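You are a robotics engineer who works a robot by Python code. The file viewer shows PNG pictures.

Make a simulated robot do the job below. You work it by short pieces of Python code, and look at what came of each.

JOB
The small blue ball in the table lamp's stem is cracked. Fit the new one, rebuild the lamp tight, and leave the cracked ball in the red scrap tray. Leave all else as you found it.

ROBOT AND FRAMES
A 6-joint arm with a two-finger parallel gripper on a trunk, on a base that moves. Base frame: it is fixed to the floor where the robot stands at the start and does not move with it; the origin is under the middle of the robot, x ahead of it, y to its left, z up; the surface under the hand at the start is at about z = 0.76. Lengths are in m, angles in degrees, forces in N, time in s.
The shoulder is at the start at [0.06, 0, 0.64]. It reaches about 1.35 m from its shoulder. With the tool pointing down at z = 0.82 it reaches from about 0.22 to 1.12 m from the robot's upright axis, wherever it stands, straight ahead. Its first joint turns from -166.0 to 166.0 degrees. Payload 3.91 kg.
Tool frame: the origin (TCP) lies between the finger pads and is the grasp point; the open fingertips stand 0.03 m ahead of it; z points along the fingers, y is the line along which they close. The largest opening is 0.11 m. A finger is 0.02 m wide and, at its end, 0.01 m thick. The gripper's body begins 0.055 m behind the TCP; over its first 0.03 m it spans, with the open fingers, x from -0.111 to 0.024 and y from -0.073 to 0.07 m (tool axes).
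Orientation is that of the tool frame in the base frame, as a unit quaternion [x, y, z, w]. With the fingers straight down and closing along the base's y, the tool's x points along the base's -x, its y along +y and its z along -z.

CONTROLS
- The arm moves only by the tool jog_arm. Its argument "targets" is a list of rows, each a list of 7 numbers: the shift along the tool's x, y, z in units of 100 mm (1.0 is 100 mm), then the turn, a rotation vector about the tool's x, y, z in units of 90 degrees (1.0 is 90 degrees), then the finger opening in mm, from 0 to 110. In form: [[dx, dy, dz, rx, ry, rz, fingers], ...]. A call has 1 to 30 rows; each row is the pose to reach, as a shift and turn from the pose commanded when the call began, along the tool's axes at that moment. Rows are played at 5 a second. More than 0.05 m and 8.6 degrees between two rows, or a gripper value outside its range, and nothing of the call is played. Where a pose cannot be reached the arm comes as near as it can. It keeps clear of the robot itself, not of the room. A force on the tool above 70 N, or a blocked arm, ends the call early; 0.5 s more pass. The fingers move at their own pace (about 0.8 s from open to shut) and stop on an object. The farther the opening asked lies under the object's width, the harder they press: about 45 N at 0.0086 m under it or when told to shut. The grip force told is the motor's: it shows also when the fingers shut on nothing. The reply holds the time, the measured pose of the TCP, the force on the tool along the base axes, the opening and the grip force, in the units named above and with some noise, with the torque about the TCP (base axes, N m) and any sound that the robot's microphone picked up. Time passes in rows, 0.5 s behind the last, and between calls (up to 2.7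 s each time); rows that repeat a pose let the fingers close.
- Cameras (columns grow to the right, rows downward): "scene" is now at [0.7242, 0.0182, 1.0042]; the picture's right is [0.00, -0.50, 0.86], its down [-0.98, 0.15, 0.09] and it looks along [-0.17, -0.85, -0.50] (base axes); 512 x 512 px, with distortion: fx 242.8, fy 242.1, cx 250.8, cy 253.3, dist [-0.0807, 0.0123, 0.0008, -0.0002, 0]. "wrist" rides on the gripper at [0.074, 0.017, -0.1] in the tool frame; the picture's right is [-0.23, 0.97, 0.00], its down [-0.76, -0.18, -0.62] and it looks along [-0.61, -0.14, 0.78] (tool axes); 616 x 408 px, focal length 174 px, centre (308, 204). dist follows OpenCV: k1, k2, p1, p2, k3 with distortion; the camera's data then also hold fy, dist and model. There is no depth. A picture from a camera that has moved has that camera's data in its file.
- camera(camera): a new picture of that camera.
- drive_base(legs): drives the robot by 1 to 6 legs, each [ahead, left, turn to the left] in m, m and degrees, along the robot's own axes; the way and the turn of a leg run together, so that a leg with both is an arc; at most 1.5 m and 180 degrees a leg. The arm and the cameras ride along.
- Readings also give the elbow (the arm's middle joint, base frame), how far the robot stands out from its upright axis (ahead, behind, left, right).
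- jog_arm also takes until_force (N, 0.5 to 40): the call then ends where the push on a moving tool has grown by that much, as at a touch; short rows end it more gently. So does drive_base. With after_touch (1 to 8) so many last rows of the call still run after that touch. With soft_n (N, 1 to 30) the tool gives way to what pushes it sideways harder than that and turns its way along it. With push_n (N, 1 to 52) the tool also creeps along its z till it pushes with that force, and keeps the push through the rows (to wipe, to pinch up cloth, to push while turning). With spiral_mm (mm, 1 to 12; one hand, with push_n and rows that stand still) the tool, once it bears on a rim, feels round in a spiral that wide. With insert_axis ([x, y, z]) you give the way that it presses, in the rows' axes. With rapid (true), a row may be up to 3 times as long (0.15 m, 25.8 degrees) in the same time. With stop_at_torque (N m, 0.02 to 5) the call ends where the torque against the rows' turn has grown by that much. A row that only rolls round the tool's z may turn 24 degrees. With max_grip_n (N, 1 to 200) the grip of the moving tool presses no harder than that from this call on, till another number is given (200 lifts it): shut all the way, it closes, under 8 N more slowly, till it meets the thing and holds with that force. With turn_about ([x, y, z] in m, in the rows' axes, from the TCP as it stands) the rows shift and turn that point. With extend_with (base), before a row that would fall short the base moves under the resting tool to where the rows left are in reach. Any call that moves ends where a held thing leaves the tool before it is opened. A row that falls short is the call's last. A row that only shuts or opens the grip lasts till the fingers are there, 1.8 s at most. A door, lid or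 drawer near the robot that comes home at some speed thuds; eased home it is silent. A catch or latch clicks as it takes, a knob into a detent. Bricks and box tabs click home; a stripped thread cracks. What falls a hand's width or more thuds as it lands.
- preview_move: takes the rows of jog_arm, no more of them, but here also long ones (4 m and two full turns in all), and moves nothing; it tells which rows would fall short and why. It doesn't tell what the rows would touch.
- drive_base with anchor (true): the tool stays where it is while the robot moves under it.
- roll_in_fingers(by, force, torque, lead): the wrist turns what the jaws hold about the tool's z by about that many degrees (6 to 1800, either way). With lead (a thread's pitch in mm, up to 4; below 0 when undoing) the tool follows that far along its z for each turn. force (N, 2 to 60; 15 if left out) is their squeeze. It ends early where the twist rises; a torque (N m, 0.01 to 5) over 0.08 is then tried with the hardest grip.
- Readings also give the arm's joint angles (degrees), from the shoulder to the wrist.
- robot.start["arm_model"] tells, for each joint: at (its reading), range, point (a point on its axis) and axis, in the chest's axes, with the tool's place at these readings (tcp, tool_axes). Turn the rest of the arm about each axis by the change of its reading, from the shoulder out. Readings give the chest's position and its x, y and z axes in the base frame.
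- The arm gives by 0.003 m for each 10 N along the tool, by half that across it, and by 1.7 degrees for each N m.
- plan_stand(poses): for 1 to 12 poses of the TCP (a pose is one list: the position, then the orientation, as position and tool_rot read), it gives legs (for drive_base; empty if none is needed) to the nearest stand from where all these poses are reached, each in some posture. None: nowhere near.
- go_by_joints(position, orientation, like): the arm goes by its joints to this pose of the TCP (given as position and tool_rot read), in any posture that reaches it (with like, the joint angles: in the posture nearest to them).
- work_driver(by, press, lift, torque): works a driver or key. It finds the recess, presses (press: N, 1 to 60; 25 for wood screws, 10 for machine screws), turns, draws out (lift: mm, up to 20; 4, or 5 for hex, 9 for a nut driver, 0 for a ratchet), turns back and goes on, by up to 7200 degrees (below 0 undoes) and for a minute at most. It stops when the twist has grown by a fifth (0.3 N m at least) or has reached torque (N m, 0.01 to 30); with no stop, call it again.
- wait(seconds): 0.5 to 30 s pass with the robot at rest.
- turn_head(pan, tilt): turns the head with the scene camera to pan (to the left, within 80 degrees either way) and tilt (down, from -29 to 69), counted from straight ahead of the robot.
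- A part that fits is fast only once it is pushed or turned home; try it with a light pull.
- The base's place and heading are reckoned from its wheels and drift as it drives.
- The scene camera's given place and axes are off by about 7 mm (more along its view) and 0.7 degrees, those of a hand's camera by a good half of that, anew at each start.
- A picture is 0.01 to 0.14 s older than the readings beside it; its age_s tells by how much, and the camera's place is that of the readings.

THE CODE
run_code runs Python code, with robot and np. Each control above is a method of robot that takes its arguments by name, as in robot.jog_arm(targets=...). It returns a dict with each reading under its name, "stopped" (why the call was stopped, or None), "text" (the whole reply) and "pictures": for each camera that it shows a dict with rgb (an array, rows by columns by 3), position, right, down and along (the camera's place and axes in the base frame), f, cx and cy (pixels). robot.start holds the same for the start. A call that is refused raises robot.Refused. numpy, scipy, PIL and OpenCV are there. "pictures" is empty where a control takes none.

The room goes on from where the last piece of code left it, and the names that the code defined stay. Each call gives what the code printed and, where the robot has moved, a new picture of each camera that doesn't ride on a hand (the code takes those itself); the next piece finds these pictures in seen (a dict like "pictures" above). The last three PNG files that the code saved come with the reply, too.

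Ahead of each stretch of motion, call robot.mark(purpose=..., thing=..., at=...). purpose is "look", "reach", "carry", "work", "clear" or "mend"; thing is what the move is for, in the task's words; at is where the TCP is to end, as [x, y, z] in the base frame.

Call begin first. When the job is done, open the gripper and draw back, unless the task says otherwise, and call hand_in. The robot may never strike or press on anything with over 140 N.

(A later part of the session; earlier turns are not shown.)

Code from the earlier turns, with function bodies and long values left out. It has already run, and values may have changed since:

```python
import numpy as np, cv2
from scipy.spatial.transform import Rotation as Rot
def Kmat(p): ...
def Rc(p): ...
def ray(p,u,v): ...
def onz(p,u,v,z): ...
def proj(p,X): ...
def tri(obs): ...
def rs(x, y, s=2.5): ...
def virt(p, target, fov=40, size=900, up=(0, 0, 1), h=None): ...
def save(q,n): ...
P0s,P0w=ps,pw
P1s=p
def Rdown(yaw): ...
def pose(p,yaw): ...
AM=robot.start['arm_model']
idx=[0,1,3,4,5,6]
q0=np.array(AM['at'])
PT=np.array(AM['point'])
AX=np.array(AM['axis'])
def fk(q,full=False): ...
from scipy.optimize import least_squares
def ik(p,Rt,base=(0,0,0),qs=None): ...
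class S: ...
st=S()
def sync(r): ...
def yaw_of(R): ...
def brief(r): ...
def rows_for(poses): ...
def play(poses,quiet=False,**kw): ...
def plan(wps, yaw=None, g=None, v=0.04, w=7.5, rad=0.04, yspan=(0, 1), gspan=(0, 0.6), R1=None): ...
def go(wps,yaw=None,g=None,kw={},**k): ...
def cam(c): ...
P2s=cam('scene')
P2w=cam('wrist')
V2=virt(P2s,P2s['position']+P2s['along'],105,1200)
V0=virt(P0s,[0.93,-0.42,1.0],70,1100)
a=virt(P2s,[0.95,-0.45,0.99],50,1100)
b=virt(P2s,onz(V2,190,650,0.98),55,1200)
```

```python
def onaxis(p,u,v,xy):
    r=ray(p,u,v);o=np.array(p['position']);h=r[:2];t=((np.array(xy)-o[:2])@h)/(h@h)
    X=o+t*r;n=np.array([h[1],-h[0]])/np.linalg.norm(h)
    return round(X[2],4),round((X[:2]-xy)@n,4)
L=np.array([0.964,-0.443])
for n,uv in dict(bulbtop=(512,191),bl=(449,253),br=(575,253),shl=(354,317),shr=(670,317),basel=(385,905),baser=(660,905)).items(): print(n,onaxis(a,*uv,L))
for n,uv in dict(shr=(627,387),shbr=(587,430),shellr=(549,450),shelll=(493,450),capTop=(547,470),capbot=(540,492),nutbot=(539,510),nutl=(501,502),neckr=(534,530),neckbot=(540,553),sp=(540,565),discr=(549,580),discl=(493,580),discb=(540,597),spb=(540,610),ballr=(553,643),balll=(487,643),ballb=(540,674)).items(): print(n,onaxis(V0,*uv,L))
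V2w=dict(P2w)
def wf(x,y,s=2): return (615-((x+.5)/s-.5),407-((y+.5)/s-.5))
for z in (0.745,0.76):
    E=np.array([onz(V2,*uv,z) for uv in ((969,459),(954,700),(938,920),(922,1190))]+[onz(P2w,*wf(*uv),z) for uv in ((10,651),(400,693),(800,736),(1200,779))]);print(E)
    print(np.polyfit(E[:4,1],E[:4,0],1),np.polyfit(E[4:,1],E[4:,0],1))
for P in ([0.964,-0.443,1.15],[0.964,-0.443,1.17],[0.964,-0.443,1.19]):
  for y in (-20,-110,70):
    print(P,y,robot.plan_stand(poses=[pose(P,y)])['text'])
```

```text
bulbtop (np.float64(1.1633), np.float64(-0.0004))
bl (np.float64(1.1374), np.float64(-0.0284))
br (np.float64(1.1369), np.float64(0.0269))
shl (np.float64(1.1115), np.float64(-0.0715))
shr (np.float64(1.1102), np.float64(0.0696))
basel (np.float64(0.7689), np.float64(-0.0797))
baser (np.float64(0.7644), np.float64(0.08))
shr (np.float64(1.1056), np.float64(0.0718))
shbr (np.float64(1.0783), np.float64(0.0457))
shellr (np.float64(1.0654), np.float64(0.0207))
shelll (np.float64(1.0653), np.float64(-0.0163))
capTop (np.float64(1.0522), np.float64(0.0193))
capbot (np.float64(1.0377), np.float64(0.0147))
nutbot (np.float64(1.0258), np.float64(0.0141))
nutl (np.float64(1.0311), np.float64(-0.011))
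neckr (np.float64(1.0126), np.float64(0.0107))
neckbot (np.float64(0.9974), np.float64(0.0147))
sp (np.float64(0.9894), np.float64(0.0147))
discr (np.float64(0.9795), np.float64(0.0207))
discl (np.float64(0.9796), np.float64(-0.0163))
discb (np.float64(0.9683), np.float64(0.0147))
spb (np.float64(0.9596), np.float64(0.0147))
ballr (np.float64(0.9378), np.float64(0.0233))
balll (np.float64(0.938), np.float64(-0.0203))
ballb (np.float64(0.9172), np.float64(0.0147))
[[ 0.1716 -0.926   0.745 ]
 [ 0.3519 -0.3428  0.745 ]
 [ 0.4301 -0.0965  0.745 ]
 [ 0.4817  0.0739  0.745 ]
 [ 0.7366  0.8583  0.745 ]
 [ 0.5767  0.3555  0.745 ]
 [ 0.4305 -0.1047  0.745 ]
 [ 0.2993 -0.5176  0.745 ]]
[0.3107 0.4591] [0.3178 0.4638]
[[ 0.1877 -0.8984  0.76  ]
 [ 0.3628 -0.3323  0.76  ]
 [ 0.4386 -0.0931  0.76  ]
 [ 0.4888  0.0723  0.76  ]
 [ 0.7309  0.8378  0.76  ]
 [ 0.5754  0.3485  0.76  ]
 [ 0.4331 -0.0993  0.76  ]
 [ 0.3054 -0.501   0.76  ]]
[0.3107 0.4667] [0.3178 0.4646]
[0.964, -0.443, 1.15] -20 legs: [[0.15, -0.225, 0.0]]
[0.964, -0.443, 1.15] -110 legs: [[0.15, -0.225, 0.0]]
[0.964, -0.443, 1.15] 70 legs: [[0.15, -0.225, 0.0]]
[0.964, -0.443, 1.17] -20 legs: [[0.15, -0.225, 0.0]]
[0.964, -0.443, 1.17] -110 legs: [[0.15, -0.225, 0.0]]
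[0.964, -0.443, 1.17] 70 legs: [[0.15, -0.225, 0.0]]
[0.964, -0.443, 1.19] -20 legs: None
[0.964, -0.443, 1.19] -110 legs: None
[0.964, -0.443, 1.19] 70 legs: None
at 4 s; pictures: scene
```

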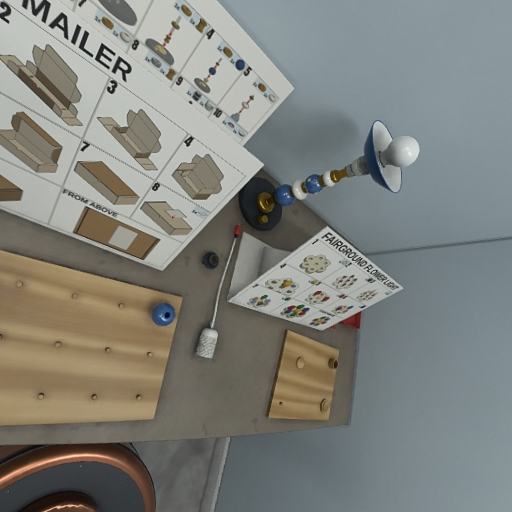

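```python
n_=np.array([0.954,-0.299]);t_=np.array([0.299,0.954])
def tb(X): return np.round([X[:2]@n_-0.442,X[:2]@t_,X[2]],3)
for z in (0.745,0.755):
    print([tb(onz(a,*uv,z)) for uv in ((370,843),(460,790),(600,708),(720,640))],[tb(onz(V0,*uv,z)) for uv in ((560,825),(760,748))])
print('lamp',tb(np.r_[L,1]),'card',tb(np.array([0.8359,-0.3771,1.0128])),tb(np.array([0.7129,-0.7787,1.0085])))
V1=virt(P1s,P1s['position']+P1s['along'],105,1200)
print('mailer bottom',tri([(V2,606,773),(V1,660,584)]))
print('mailer 4 corner',tri([(V2,454,586),(V1,371,28)]))
print(tb(onz(V2,436,549,1.0)),tb(onz(V2,290,464,1.0)))
```

```text
[array([ 0.727, -0.114,  0.745]), array([ 0.724, -0.19 ,  0.745]), array([ 0.717, -0.328,  0.745]), array([ 0.709, -0.469,  0.745])] [array([ 0.723, -0.302,  0.745]), array([ 0.717, -0.674,  0.745])]
[array([ 0.718, -0.107,  0.755]), array([ 0.714, -0.181,  0.755]), array([ 0.708, -0.317,  0.755]), array([ 0.7  , -0.455,  0.755])] [array([ 0.704, -0.281,  0.755]), array([ 0.699, -0.639,  0.755])]
lamp [ 0.61  -0.134  1.   ] card [ 0.468 -0.11   1.013] [ 0.471 -0.53   1.008]
mailer bottom (array([ 0.7563, -0.158 ,  0.7656]), [array([-1.6, -0.5]), array([2.7, 0.8])])
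mailer 4 corner (array([ 0.8878, -0.1951,  0.9911]), [array([-1.7,  0.2]), array([4. , 0.8])])
[0.495 0.059 1.   ] [0.706 0.037 1.   ]
at 4 s; pictures: none, as the robot has not moved
```

```python
robot.mark(purpose='reach',thing='table lamp',at=[0.754,-0.293,1.2])
r=robot.drive_base(legs=[[0.183,-0.163,-17.7]])
print(r['text']);sync(r)
P3s=cam('scene');P3w=cam('wrist');R3=r
V3=virt(P3s,P3s['position']+P3s['along'],105,1200);save(V3,'v.png')
save(cv2.resize(P3w['rgb'][::-1,::-1],None,fx=2,fy=2,interpolation=cv2.INTER_CUBIC),'w.png')
```

```text
t: 6.3
position: [0.7477, -0.3021, 1.2022]
tool_rot: [0.158, 0.987, 0.0, 0.0]
force: [0.3, -1.1, -0.2]
wrist_torque: [0.05, 0.01, -0.01]
gripper_width: 0.11
gripper_force: 0.1
joint angles: [-8.4, -2.4, 0.0, 78.6, 0.0, 103.7, 8.4]
elbow: [0.2337, -0.214, 1.2352]
robot x, y, heading: [0.1533, -0.1925, -18.2]
stands out: [0.738, 0.305, 0.305, 0.305]
chest position: [0.2131, -0.2093, 0.6388]
chest axes: [[0.9501, -0.312, -0.0028], [0.312, 0.9501, -0.0002], [0.0027, -0.0007, 1.0]]
head pan, tilt: [-40.0, -7.9]
at 6 s; pictures: scene, v.png, w.png
```

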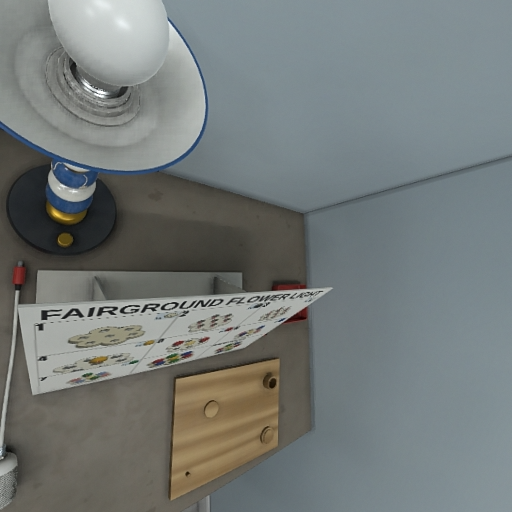

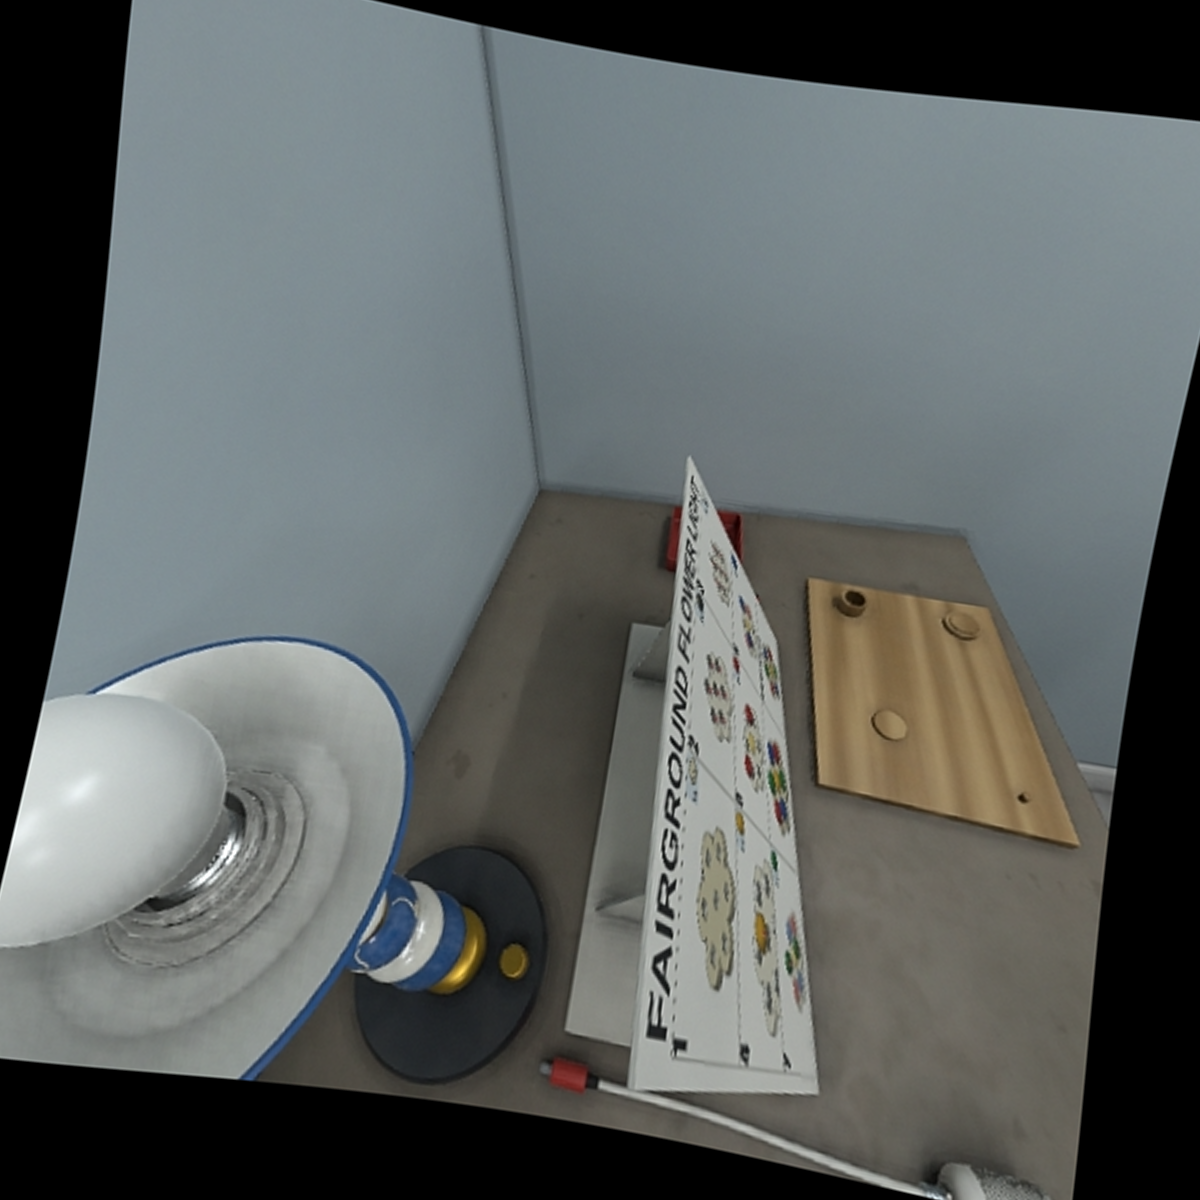

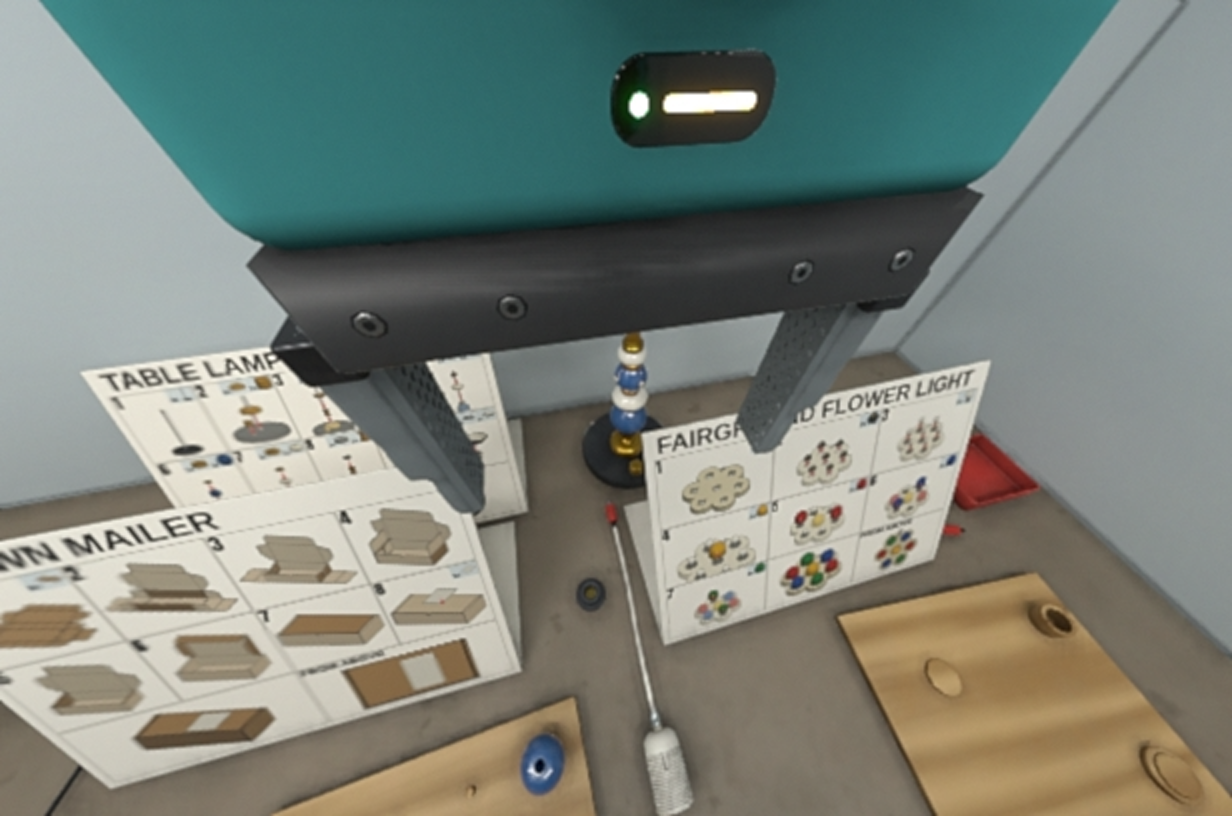

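```python
def stack(c,n=6):
    ps_=[cam(c) for _ in range(n)];p=dict(ps_[0])
    p['rgb']=np.mean([x['rgb'] for x in ps_],0).round().astype(np.uint8)
    for k in('position','right','down','along'): p[k]=np.mean([x[k] for x in ps_],0)
    return p
P3s=stack('scene');P3w=stack('wrist')
A3=virt(P3s,[0.964,-0.443,1.095],48,1100);save(A3,'v.png')
B3=virt(P3s,[0.43,-0.65,0.76],32,1100);save(B3,'v2.png')
print(onz(V3,540,490,0.745),tb(onz(V3,540,490,0.745)),tb(onz(V3,415,750,0.745)))
print('corner',tb(tri([(V3,540,490),(P3w,*wf(897,351))])[0]))
# wall corner line: intersect the vertical planes of two views
def hline(p,u,v): r=ray(p,u,v);return np.array(p['position'][:2]),r[:2]/np.linalg.norm(r[:2])
o1,d1=hline(V3,510,240);o2,d2=hline(V0,800,400)
s_=np.linalg.solve(np.c_[d1,-d2],o2-o1);print(tb(np.r_[o1+s_[0]*d1,0]))
```

```text
[ 0.8791 -1.1148  0.745 ] [ 0.73  -0.801  0.745] [ 0.734 -0.295  0.745]
corner [ 0.755 -0.885  0.696]
[ 0.757 -0.872  0.   ]
at 6 s; pictures: v.png, v2.png
```

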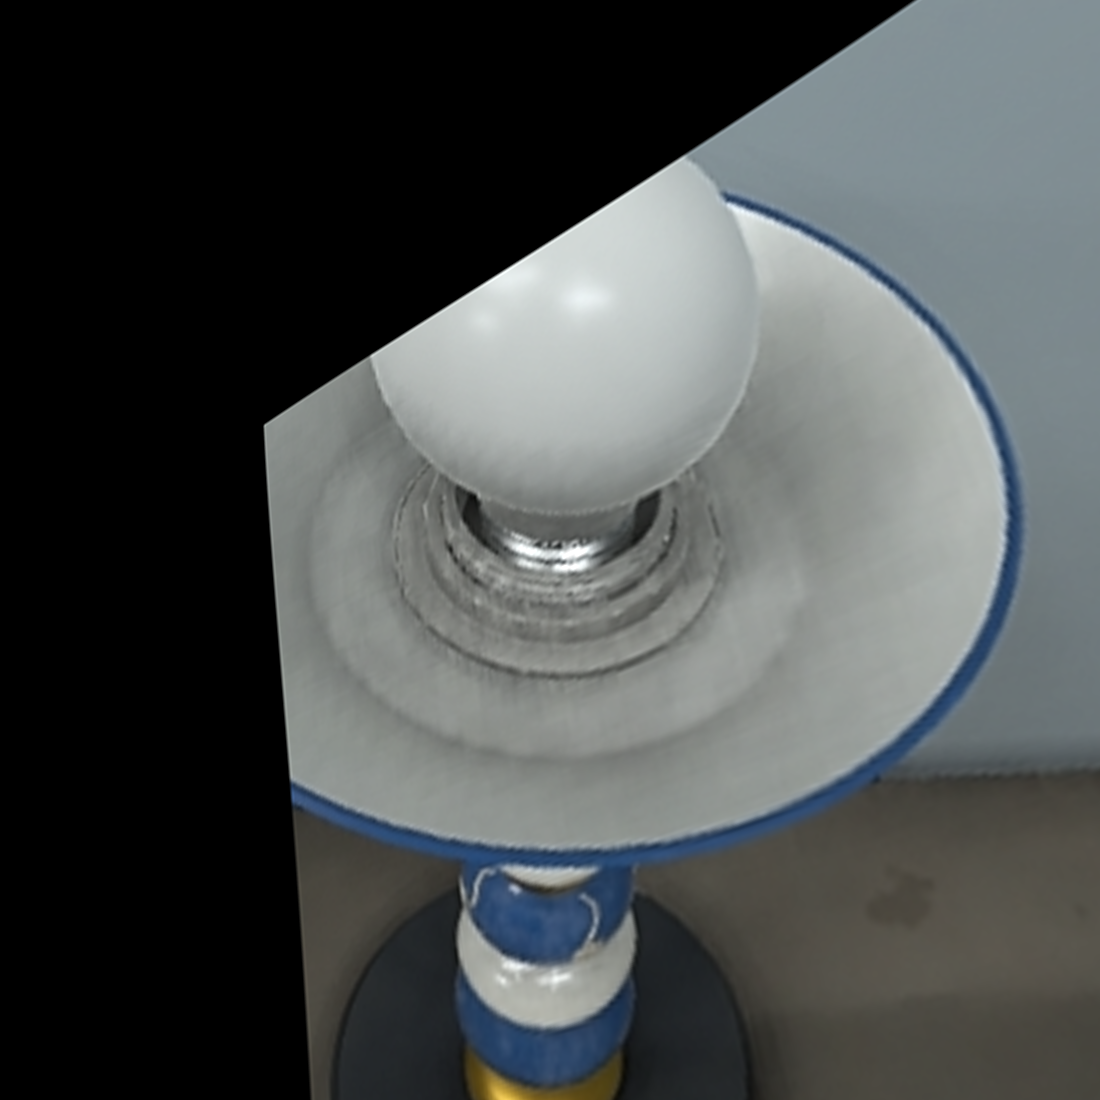

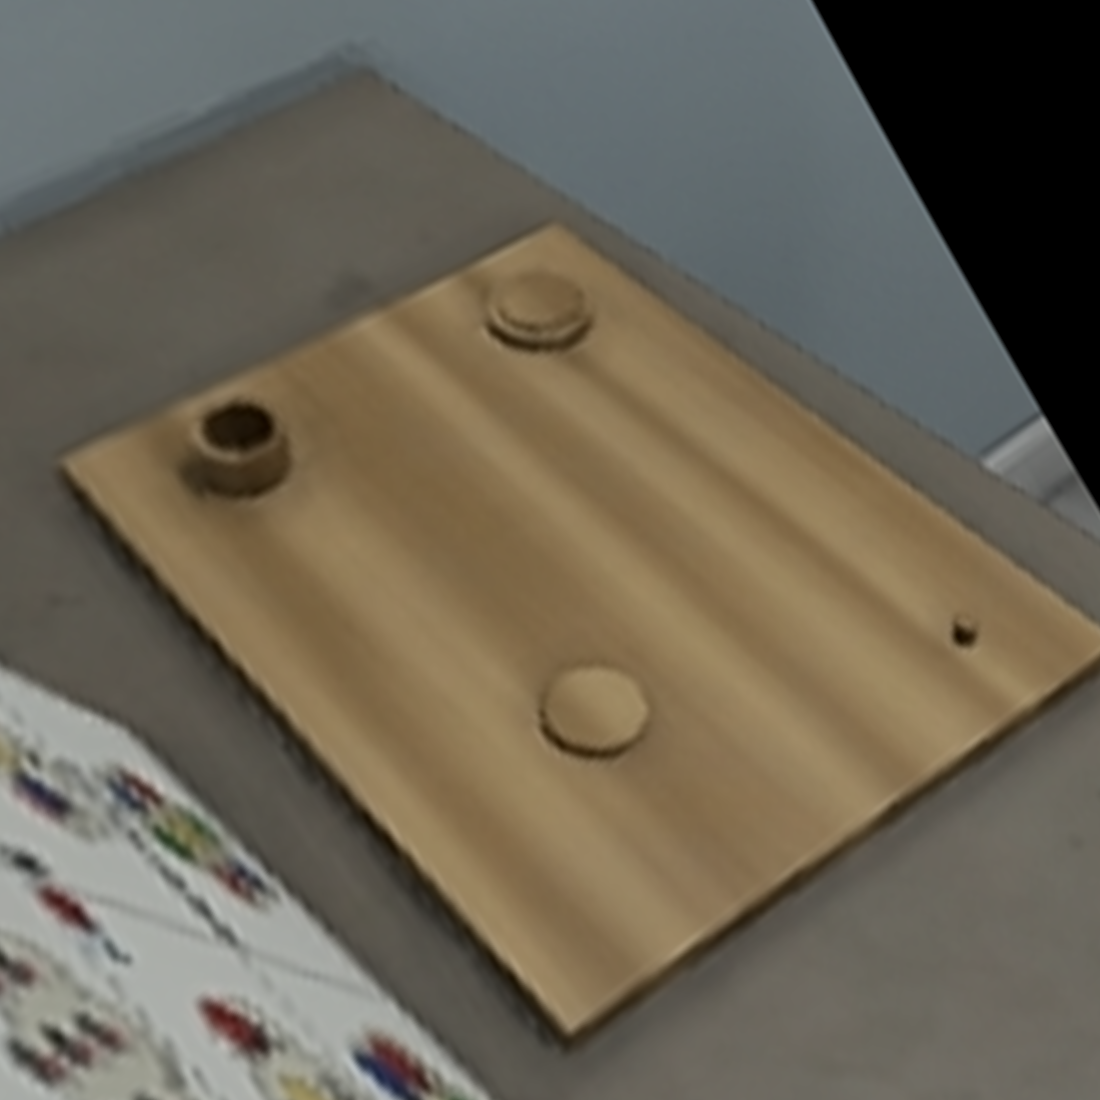

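```python
robot.mark(purpose='look',thing='fingers and lamp parts',at=[0.748,-0.302,1.202])
r=robot.turn_head(pan=0,tilt=28);print(r['text'])
P4s=stack('scene');P4w=stack('wrist')
print(st.R.inv().apply(P4s['position']-st.p),st.R.inv().apply(P4s['along']))
save(cv2.resize(P4s['rgb'],None,fx=2.4,fy=2.4,interpolation=cv2.INTER_CUBIC),'v.png')
```

```text
t: 7.8
position: [0.7475, -0.3017, 1.2023]
tool_rot: [0.157, 0.988, 0.0, 0.0]
force: [0.3, -0.1, 0.3]
wrist_torque: [0.01, 0.0, 0.02]
gripper_width: 0.11
gripper_force: 0.0
joint angles: [-8.4, -2.4, 0.0, 78.6, 0.0, 103.7, 8.4]
elbow: [0.2337, -0.214, 1.2352]
robot x, y, heading: [0.1533, -0.1924, -18.2]
stands out: [0.711, 0.305, 0.305, 0.305]
chest position: [0.213, -0.2091, 0.6388]
chest axes: [[0.9502, -0.3116, -0.0027], [0.3116, 0.9502, -0.0003], [0.0027, -0.0006, 1.0]]
head pan, tilt: [0.1, 28.1]
[-0.0612  0.0002 -0.0313] [ 0.4723 -0.      0.8814]
at 8 s; pictures: scene, v.png
```

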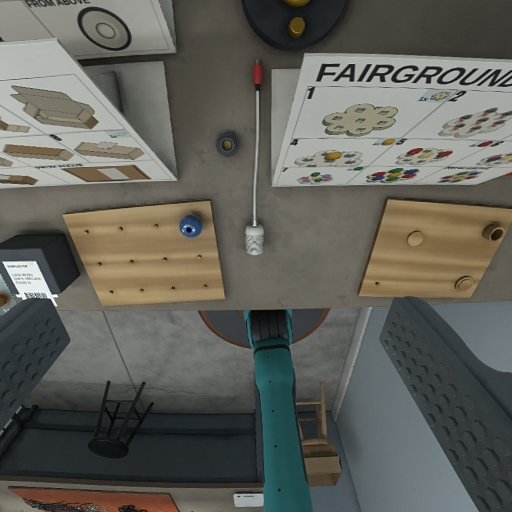

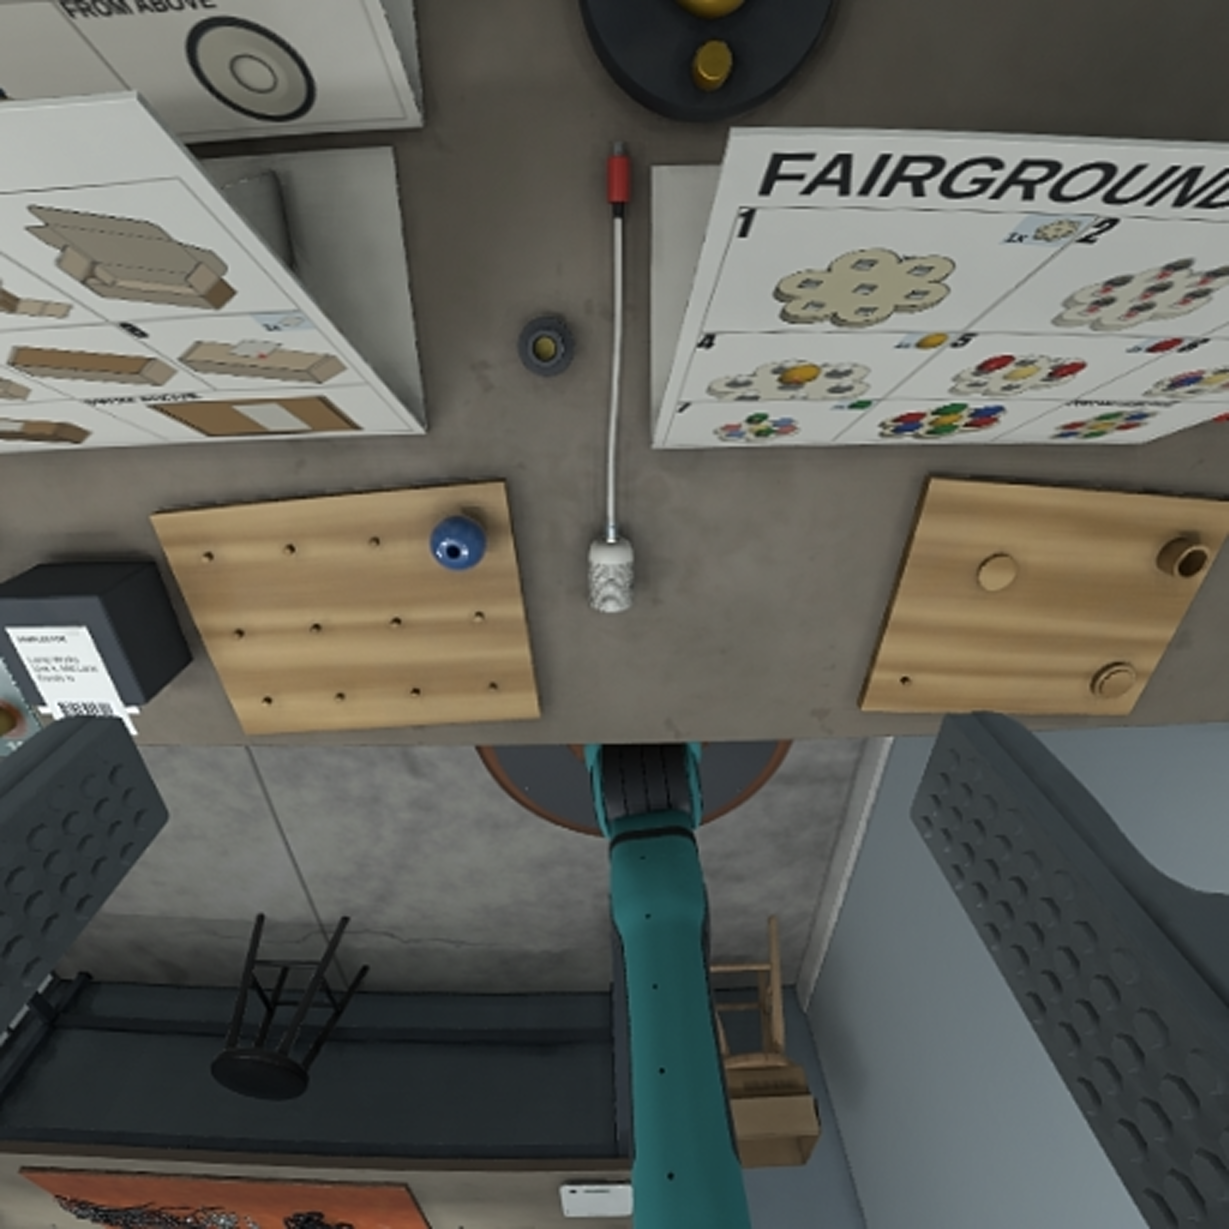

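```python
PICS={'0s':(P0s,'s',0),'1s':(P1s,'s',0),'2s':(P2s,'s',0),'3s':(P3s,'s',1),'4s':(P4s,'s',1),'0w':(P0w,'w',0),'2w':(P2w,'w',0),'3w':(P3w,'w',1)}
def T2B(a,b,z): return np.r_[(a+0.442)*n_+b*t_,z]
def planeview(p,o,ex,ey,W,H,res):
    xs,ys=np.meshgrid(np.arange(int(W/res))*res,np.arange(int(H/res))*res)
    X=o+xs[...,None]*ex+ys[...,None]*ey
    c=(X-p['position'])@Rc(p);x=c[...,0]/np.maximum(c[...,2],1e-6);y=c[...,1]/np.maximum(c[...,2],1e-6)
    d=np.array(p.get('dist',np.zeros(5)));r2=x*x+y*y;k=1+d[0]*r2+d[1]*r2*r2
    u=(x*k+2*d[2]*x*y+d[3]*(r2+2*x*x))*p['f']+p['cx'];v=(y*k+d[2]*(r2+2*y*y)+2*d[3]*x*y)*p.get('fy',p['f'])+p['cy']
    bad=(c[...,2]<1e-3)|(r2>5);u[bad]=-10;v[bad]=-10
    return cv2.remap(p['rgb'],u.astype(np.float32),v.astype(np.float32),cv2.INTER_CUBIC),u,v
res=0.0012
tops=[]
for k in ('0s','1s','2s','3s','4s','0w','2w','3w'):
    im,_,_=planeview(PICS[k][0],T2B(0.45,0.35,0.765),np.r_[-t_,0],np.r_[-n_,0],1.2,0.48,res)
    im=im.copy();cv2.putText(im,k,(5,30),0,1,(255,0,0),2);tops.append(im)
save(np.vstack([np.hstack(tops[i:i+2]) for i in range(0,8,2)]),'v.png')
```

```text
at 8 s; pictures: v.png
```

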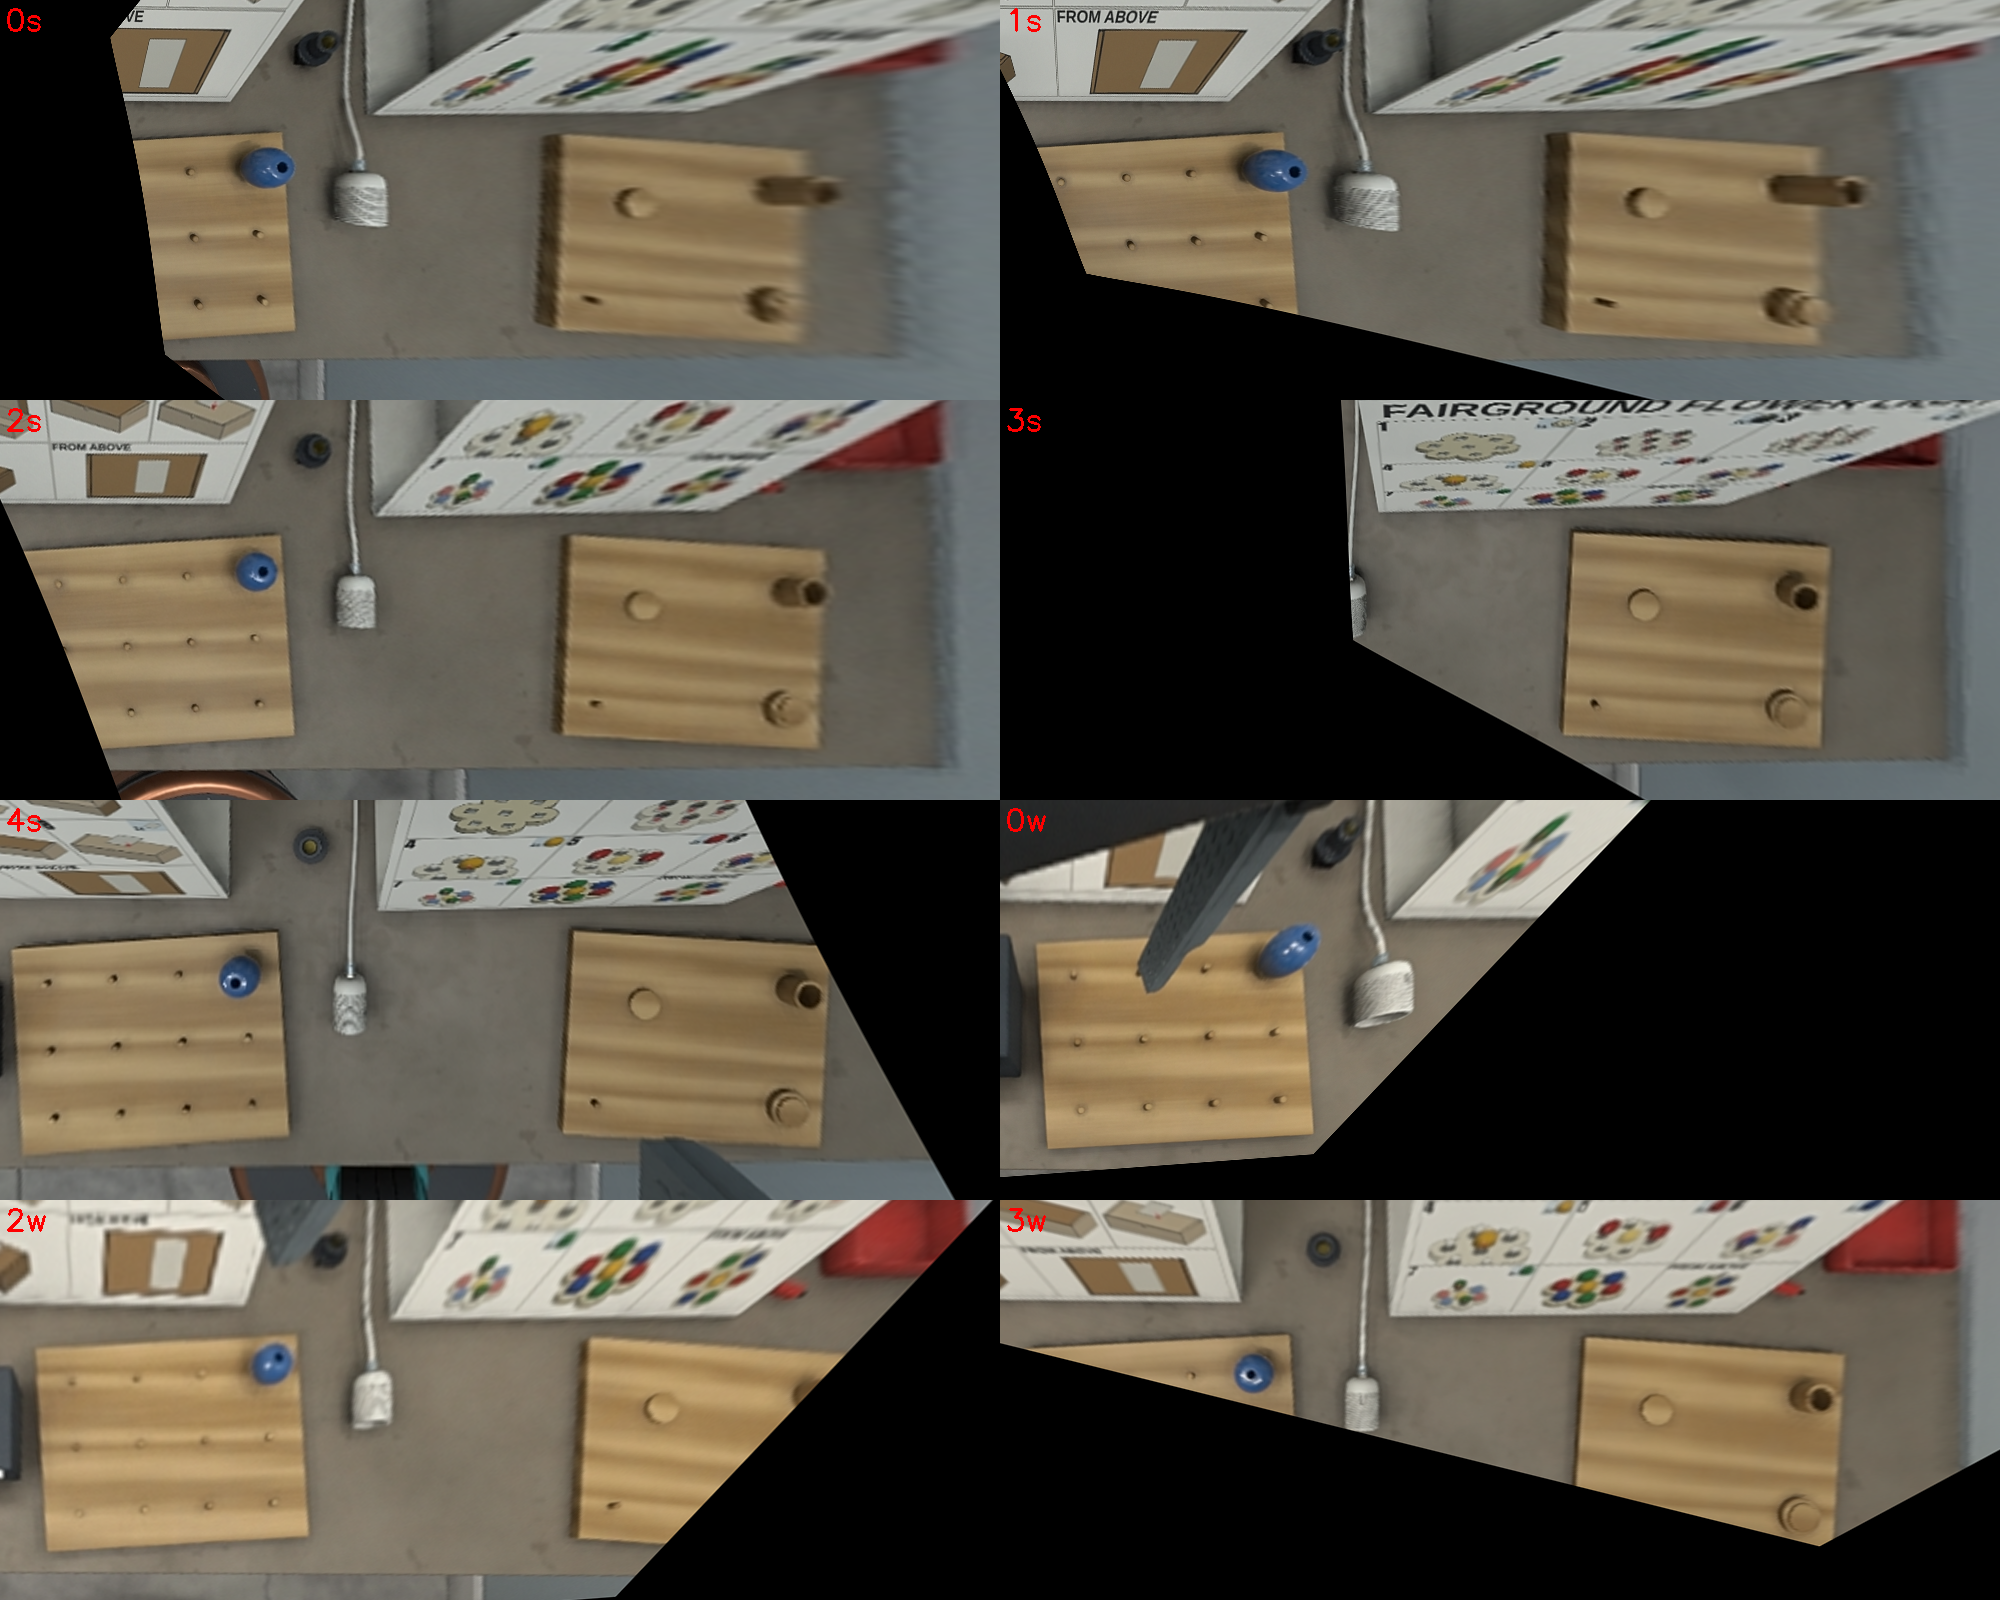

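```python
CAL={'s':np.zeros(6),'w':np.zeros(6),'stand':np.zeros(3)}
def corr(p,c,stand=1,cal=None,dp=None):
    cal=cal or CAL;q=dict(p);R=Rc(p);d=cal[c]
    pos=np.array(p['position'])+R@d[3:];R=R@Rot.from_rotvec(d[:3]).as_matrix()
    if stand==0:
        s=cal['stand'];Z=Rot.from_euler('z',s[2]).as_matrix();c0=np.array([.7,-.2,0]);pos=Z@(pos-c0)+c0+[s[0],s[1],0];R=Z@R
    if dp is not None: pos=pos+dp[3:];R=Rot.from_rotvec(dp[:3]).as_matrix()@R
    q['position']=pos;q['right'],q['down'],q['along']=R.T;return q
def plane_from(bl,tl,tr):
    ex=(tr-tl);W=np.linalg.norm(ex);ex/=W;ey=bl-tl;ey-=ex*(ey@ex);H=np.linalg.norm(ey);return (tl,ex,ey/H,W,H)
PL=[plane_from(T2B(0.313,-0.10,0.757),T2B(0.468,-0.11,1.013),T2B(0.471,-0.53,1.008)),
    plane_from(T2B(0.327,0.49,0.757),T2B(0.49,0.48,1.013),T2B(0.49,0.062,1.013)),
    (T2B(0.30,0.36,0.765),np.r_[-t_,0],np.r_[-n_,0],1.05,0.28)]
def match(PL,keys,res=0.001,half=16,sr=28,thr=0.85):
    tracks=[]
    for (o,ex,ey,W,H) in PL:
        m=0.04;o2=o-ex*m-ey*m;nrm=np.cross(ex,ey);V={}
        for k in keys:
            p=corr(*PICS[k]);im,u,v=planeview(p,o2,ex,ey,W+2*m,H+2*m,res)
            J=np.stack([np.stack(np.gradient(u),-1),np.stack(np.gradient(v),-1)],-2)[::4,::4]
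            sv=np.linalg.svd(J,compute_uv=False)[...,1]
            ok=(u>3)&(v>3)&(u<p['rgb'].shape[1]-4)&(v<p['rgb'].shape[0]-4)
            V[k]=(cv2.GaussianBlur(im,(0,0),1.3).astype(np.float32),u,v,cv2.erode(ok.astype(np.uint8),np.ones((2*half+1,)*2))>0,sv)
        used=[]
        for k in sorted(keys,key=lambda k:-(V[k][3][::4,::4]*np.minimum(V[k][4],.8)).sum())[:4]:
            im,u,v,ok,sv=V[k];mask=ok.copy();b=int(m/res);mask[:b-6]=0;mask[-b+6:]=0;mask[:,:b-6]=0;mask[:,-b+6:]=0
            pts=cv2.goodFeaturesToTrack(im.mean(2),40,0.04,22,mask=mask.astype(np.uint8),blockSize=11)
            if pts is None: continue
            for x,y in pts[:,0].astype(int):
                if sv[y//4,x//4]<0.22 or x<half or y<half: continue
                T=im[y-half:y+half+1,x-half:x+half+1];ob={k:(u[y,x],v[y,x])}
                if T.shape[:2]!=(2*half+1,)*2: continue
                for j in keys:
                    if j==k or V[j][4][y//4,x//4]<0.18: continue
                    x0,y0=max(0,x-half-sr),max(0,y-half-sr);S_=V[j][0][y0:y+half+sr+1,x0:x+half+sr+1]
                    C=cv2.matchTemplate(S_,T,cv2.TM_CCOEFF_NORMED);_,mx,_,(i,l)=cv2.minMaxLoc(C)
                    if mx<thr or i in(0,C.shape[1]-1) or l in(0,C.shape[0]-1): continue
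                    dx=.5*(C[l,i-1]-C[l,i+1])/(C[l,i-1]-2*mx+C[l,i+1]);dy=.5*(C[l-1,i]-C[l+1,i])/(C[l-1,i]-2*mx+C[l+1,i])
                    X,Y=x0+i+half+dx,y0+l+half+dy
                    if not V[j][3][int(Y),int(X)]: continue
                    ob[j]=tuple(float(cv2.getRectSubPix(V[j][c].astype(np.float32),(1,1),(float(X),float(Y)))[0,0]) for c in(1,2))
                if len(ob)>=3: tracks.append(ob)
    return tracks
def BA(tracks,keys,extra=None,sp=(0.0007,0.0004),verbose=True):
    nk=len(keys);ti=[];ki=[];xy=[]
    for i,t in enumerate(tracks):
        for k,(u,v) in t.items():
            p=PICS[k][0];c=Rc(p).T@ray(p,u,v);ti.append(i);ki.append(keys.index(k));xy.append(c)
    ti,ki,xy=np.array(ti),np.array(ki),np.array(xy);fs=np.array([PICS[k][0]['f'] for k in keys])[ki]
    wt=np.ones(len(ti))
    def unpack(x): return {'s':x[:6],'w':x[6:12],'stand':x[12:15]},x[15:].reshape(nk,6)
    def geo(x):
        cal,dp=unpack(x);ps_=[corr(*PICS[k],cal=cal,dp=dp[i]) for i,k in enumerate(keys)]
        O=np.array([p['position'] for p in ps_])[ki];D=np.einsum('nij,nj->ni',np.array([Rc(p) for p in ps_])[ki],xy)
        D/=np.linalg.norm(D,axis=1)[:,None]
        M=np.eye(3)-D[:,:,None]*D[:,None,:];w=wt.copy()
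        for it in range(2):
            A=np.zeros((len(tracks),3,3));b=np.zeros((len(tracks),3))
            np.add.at(A,ti,M*w[:,None,None]);np.add.at(b,ti,np.einsum('nij,nj->ni',M,O)*w[:,None])
            X=np.linalg.solve(A+1e-9*np.eye(3),b[...,None])[...,0];d=X[ti]-O;dist=np.linalg.norm(d,axis=1);w=wt*(fs/dist/500)**2
        return X,np.einsum('nij,nj->ni',M,d)/dist[:,None]*fs[:,None]
    sig=np.r_[[0.009]*3,[0.007]*3,[0.005]*3,[0.004]*3,0.005,0.005,0.01,np.tile([sp[0]]*3+[sp[1]]*3,nk)]
    def f(x):
        X,e=geo(x);out=[(e*np.sqrt(wt)[:,None]/0.5).ravel(),x/sig]
        if extra: out.append(extra(unpack(x)[0]))
        return np.concatenate(out)
    x=np.r_[CAL['s'],CAL['w'],CAL['stand'],np.zeros(6*nk)]
    for it in range(5):
        s=least_squares(f,x,x_scale=sig,max_nfev=8);x=s.x;e=np.linalg.norm(geo(x)[1],axis=1)
        wt=1/(1+(e/max(0.4,2*np.median(e)))**2)**2
    cov=np.linalg.inv(s.jac.T@s.jac);sd=np.sqrt(np.diag(cov))
    cal,dp=unpack(x)
    if verbose:
        print('n',len(tracks),len(ti),'median px',np.median(e),[ (k,int((ki==i).sum()),round(float(np.median(e[ki==i])),2)) for i,k in enumerate(keys) if (ki==i).any()])
        for nm,sl in(('s',slice(0,6)),('w',slice(6,12)),('stand',slice(12,15))): print(nm,np.round(x[sl]*1000,1),'+-',np.round(sd[sl]*1000,1))
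        print('dp max',np.round(np.abs(dp).max(0)*1000,2))
    return cal,dp,geo(x)[0]
keys=list(PICS)
for it in range(2):
    TR=match(PL,keys,sr=28 if it==0 else 12)
    cal,dp,X=BA(TR,keys);CAL.update(cal)
```

```text
n 225 1081 median px 0.07042425718179131 [('0s', 106, 0.06), ('1s', 111, 0.07), ('2s', 194, 0.08), ('3s', 81, 0.04), ('4s', 163, 0.08), ('0w', 55, 0.09), ('2w', 202, 0.08), ('3w', 169, 0.07)]
s [ 7.6 12.5  5.5  9.5  3.7  1.8] +- [1.3 1.2 1.  0.9 1.  0.6]
w [-10.3  -0.8  -9.7   3.3  -0.4   2.1] +- [1.5 1.3 1.3 1.1 1.  1. ]
stand [-0.1 -0.5 -1.2] +- [0.6 1.  1.2]
dp max [0.45 0.36 0.29 0.17 0.18 0.18]
n 209 977 median px 0.07101334007056334 [('0s', 87, 0.07), ('1s', 89, 0.05), ('2s', 182, 0.07), ('3s', 55, 0.05), ('4s', 163, 0.07), ('0w', 54, 0.08), ('2w', 189, 0.09), ('3w', 158, 0.08)]
s [ 7.7 12.4  5.4  9.5  3.7  1.8] +- [1.3 1.2 1.1 0.9 1.1 0.6]
w [-10.1  -0.8  -9.7   3.3  -0.4   2.1] +- [1.5 1.3 1.3 1.1 1.  1. ]
stand [-0.1 -0.4 -1.5] +- [0.6 1.  1.2]
dp max [0.43 0.38 0.22 0.15 0.2  0.15]
at 8 s; pictures: none, as the robot has not moved
```

```python
C={k:corr(*PICS[k]) for k in PICS}
def draw(p,curves,s=3,crop=None,col=(255,0,0)):
    im=p['rgb'];x0,y0,x1,y1=crop or (0,0,im.shape[1],im.shape[0])
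    im=cv2.resize(im[y0:y1,x0:x1],None,fx=s,fy=s,interpolation=cv2.INTER_CUBIC)
    for c in curves:
        uv=((proj(p,c)-[x0,y0]+.5)*s-.5)
        if np.abs(uv).max()>1e5: continue
        if len(uv)==1: cv2.drawMarker(im,tuple(np.round(uv[0]).astype(int)),col,cv2.MARKER_CROSS,12,1)
        else: cv2.polylines(im,[np.round(uv*16).astype(np.int32)],False,col,1,cv2.LINE_AA,4)
    return im
def fingers(p,R,w):
    return [p+R.apply([[-.01,s*w/2,-0.01],[-.01,s*w/2,.03],[.01,s*w/2,.03],[.01,s*w/2,-0.01]]) for s in(1,-1)]
tp=np.array([0.7475,-0.3018,1.2023]);tR=Rdown(-18.12)
save(draw(C['4s'],fingers(tp,tR,0.11),3,(0,270,512,512)),'v.png')
save(draw(corr(P4w,'w'),fingers(tp,tR,0.11),6,(180,130,460,270)),'w.png')
def raw(q,p,u,v): # pixel of a virtual view q of picture p -> raw pixel
    return tuple(proj(p,p['position']+ray(q,u,v))[0])
print('cracked',tri([(C['2s'],*raw(V2,P2s,486,461)),(C['0s'],*raw(V0,P0s,520,643)),(C['3w'],*wf(632,377))]))
print('big',tri([(C['2s'],*raw(V2,P2s,499,519)),(C['0s'],*raw(V0,P0s,521,781)),(C['3w'],*wf(627,416))]))
X_,e=tri([(C['3s'],*raw(V3,P3s,540,490)),(C['3w'],*wf(897,351))]);print('corner',tb(X_),e)
o1,d1=hline(C['3s'],*raw(V3,P3s,510,240));o2,d2=hline(C['0s'],*raw(V0,P0s,800,400));o3,d3=hline(C['3w'],*wf(1040,177))
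for oo,dd in((o2,d2),(o3,d3)):
    s_=np.linalg.solve(np.c_[d1,-dd],oo-o1);print(tb(np.r_[o1+s_[0]*d1,0]))
print('table z',np.round(np.sort(X[X[:,2]<0.78][:,2]),4))
```

```text
cracked (array([ 0.9635, -0.4561,  0.9511]), [array([0.4, 0.4]), array([-0.8,  0.6]), array([0.6, 0.4])])
big (array([ 0.9632, -0.4541,  0.8609]), [array([-0.,  0.]), array([ 0.1, -0.5]), array([-0.2, -0.1])])
corner [ 0.741 -0.846  0.742] [array([1.1, 0.1]), array([ 1. , -0.4])]
[ 0.733 -0.825  0.   ]
[ 0.735 -0.831  0.   ]
table z [0.7576 0.7675 0.7702 0.7709 0.771  0.7711 0.7713 0.7713 0.7714 0.7715
 0.7725 0.7726 0.7726 0.7727 0.7727 0.7727 0.7728 0.7728 0.7728 0.7729
 0.7729 0.7729 0.773  0.773  0.7731 0.7731 0.7731 0.7732 0.7733 0.7734
 0.7734 0.7735 0.7735 0.7736 0.7736 0.7736 0.7736 0.7736 0.7739 0.774
 0.7745 0.7746 0.7747 0.7747 0.7748 0.7755 0.7758 0.776  0.7772 0.7776
 0.7787 0.7787 0.7788 0.779  0.779  0.7791 0.7798]
at 8 s; pictures: v.png, w.png
```

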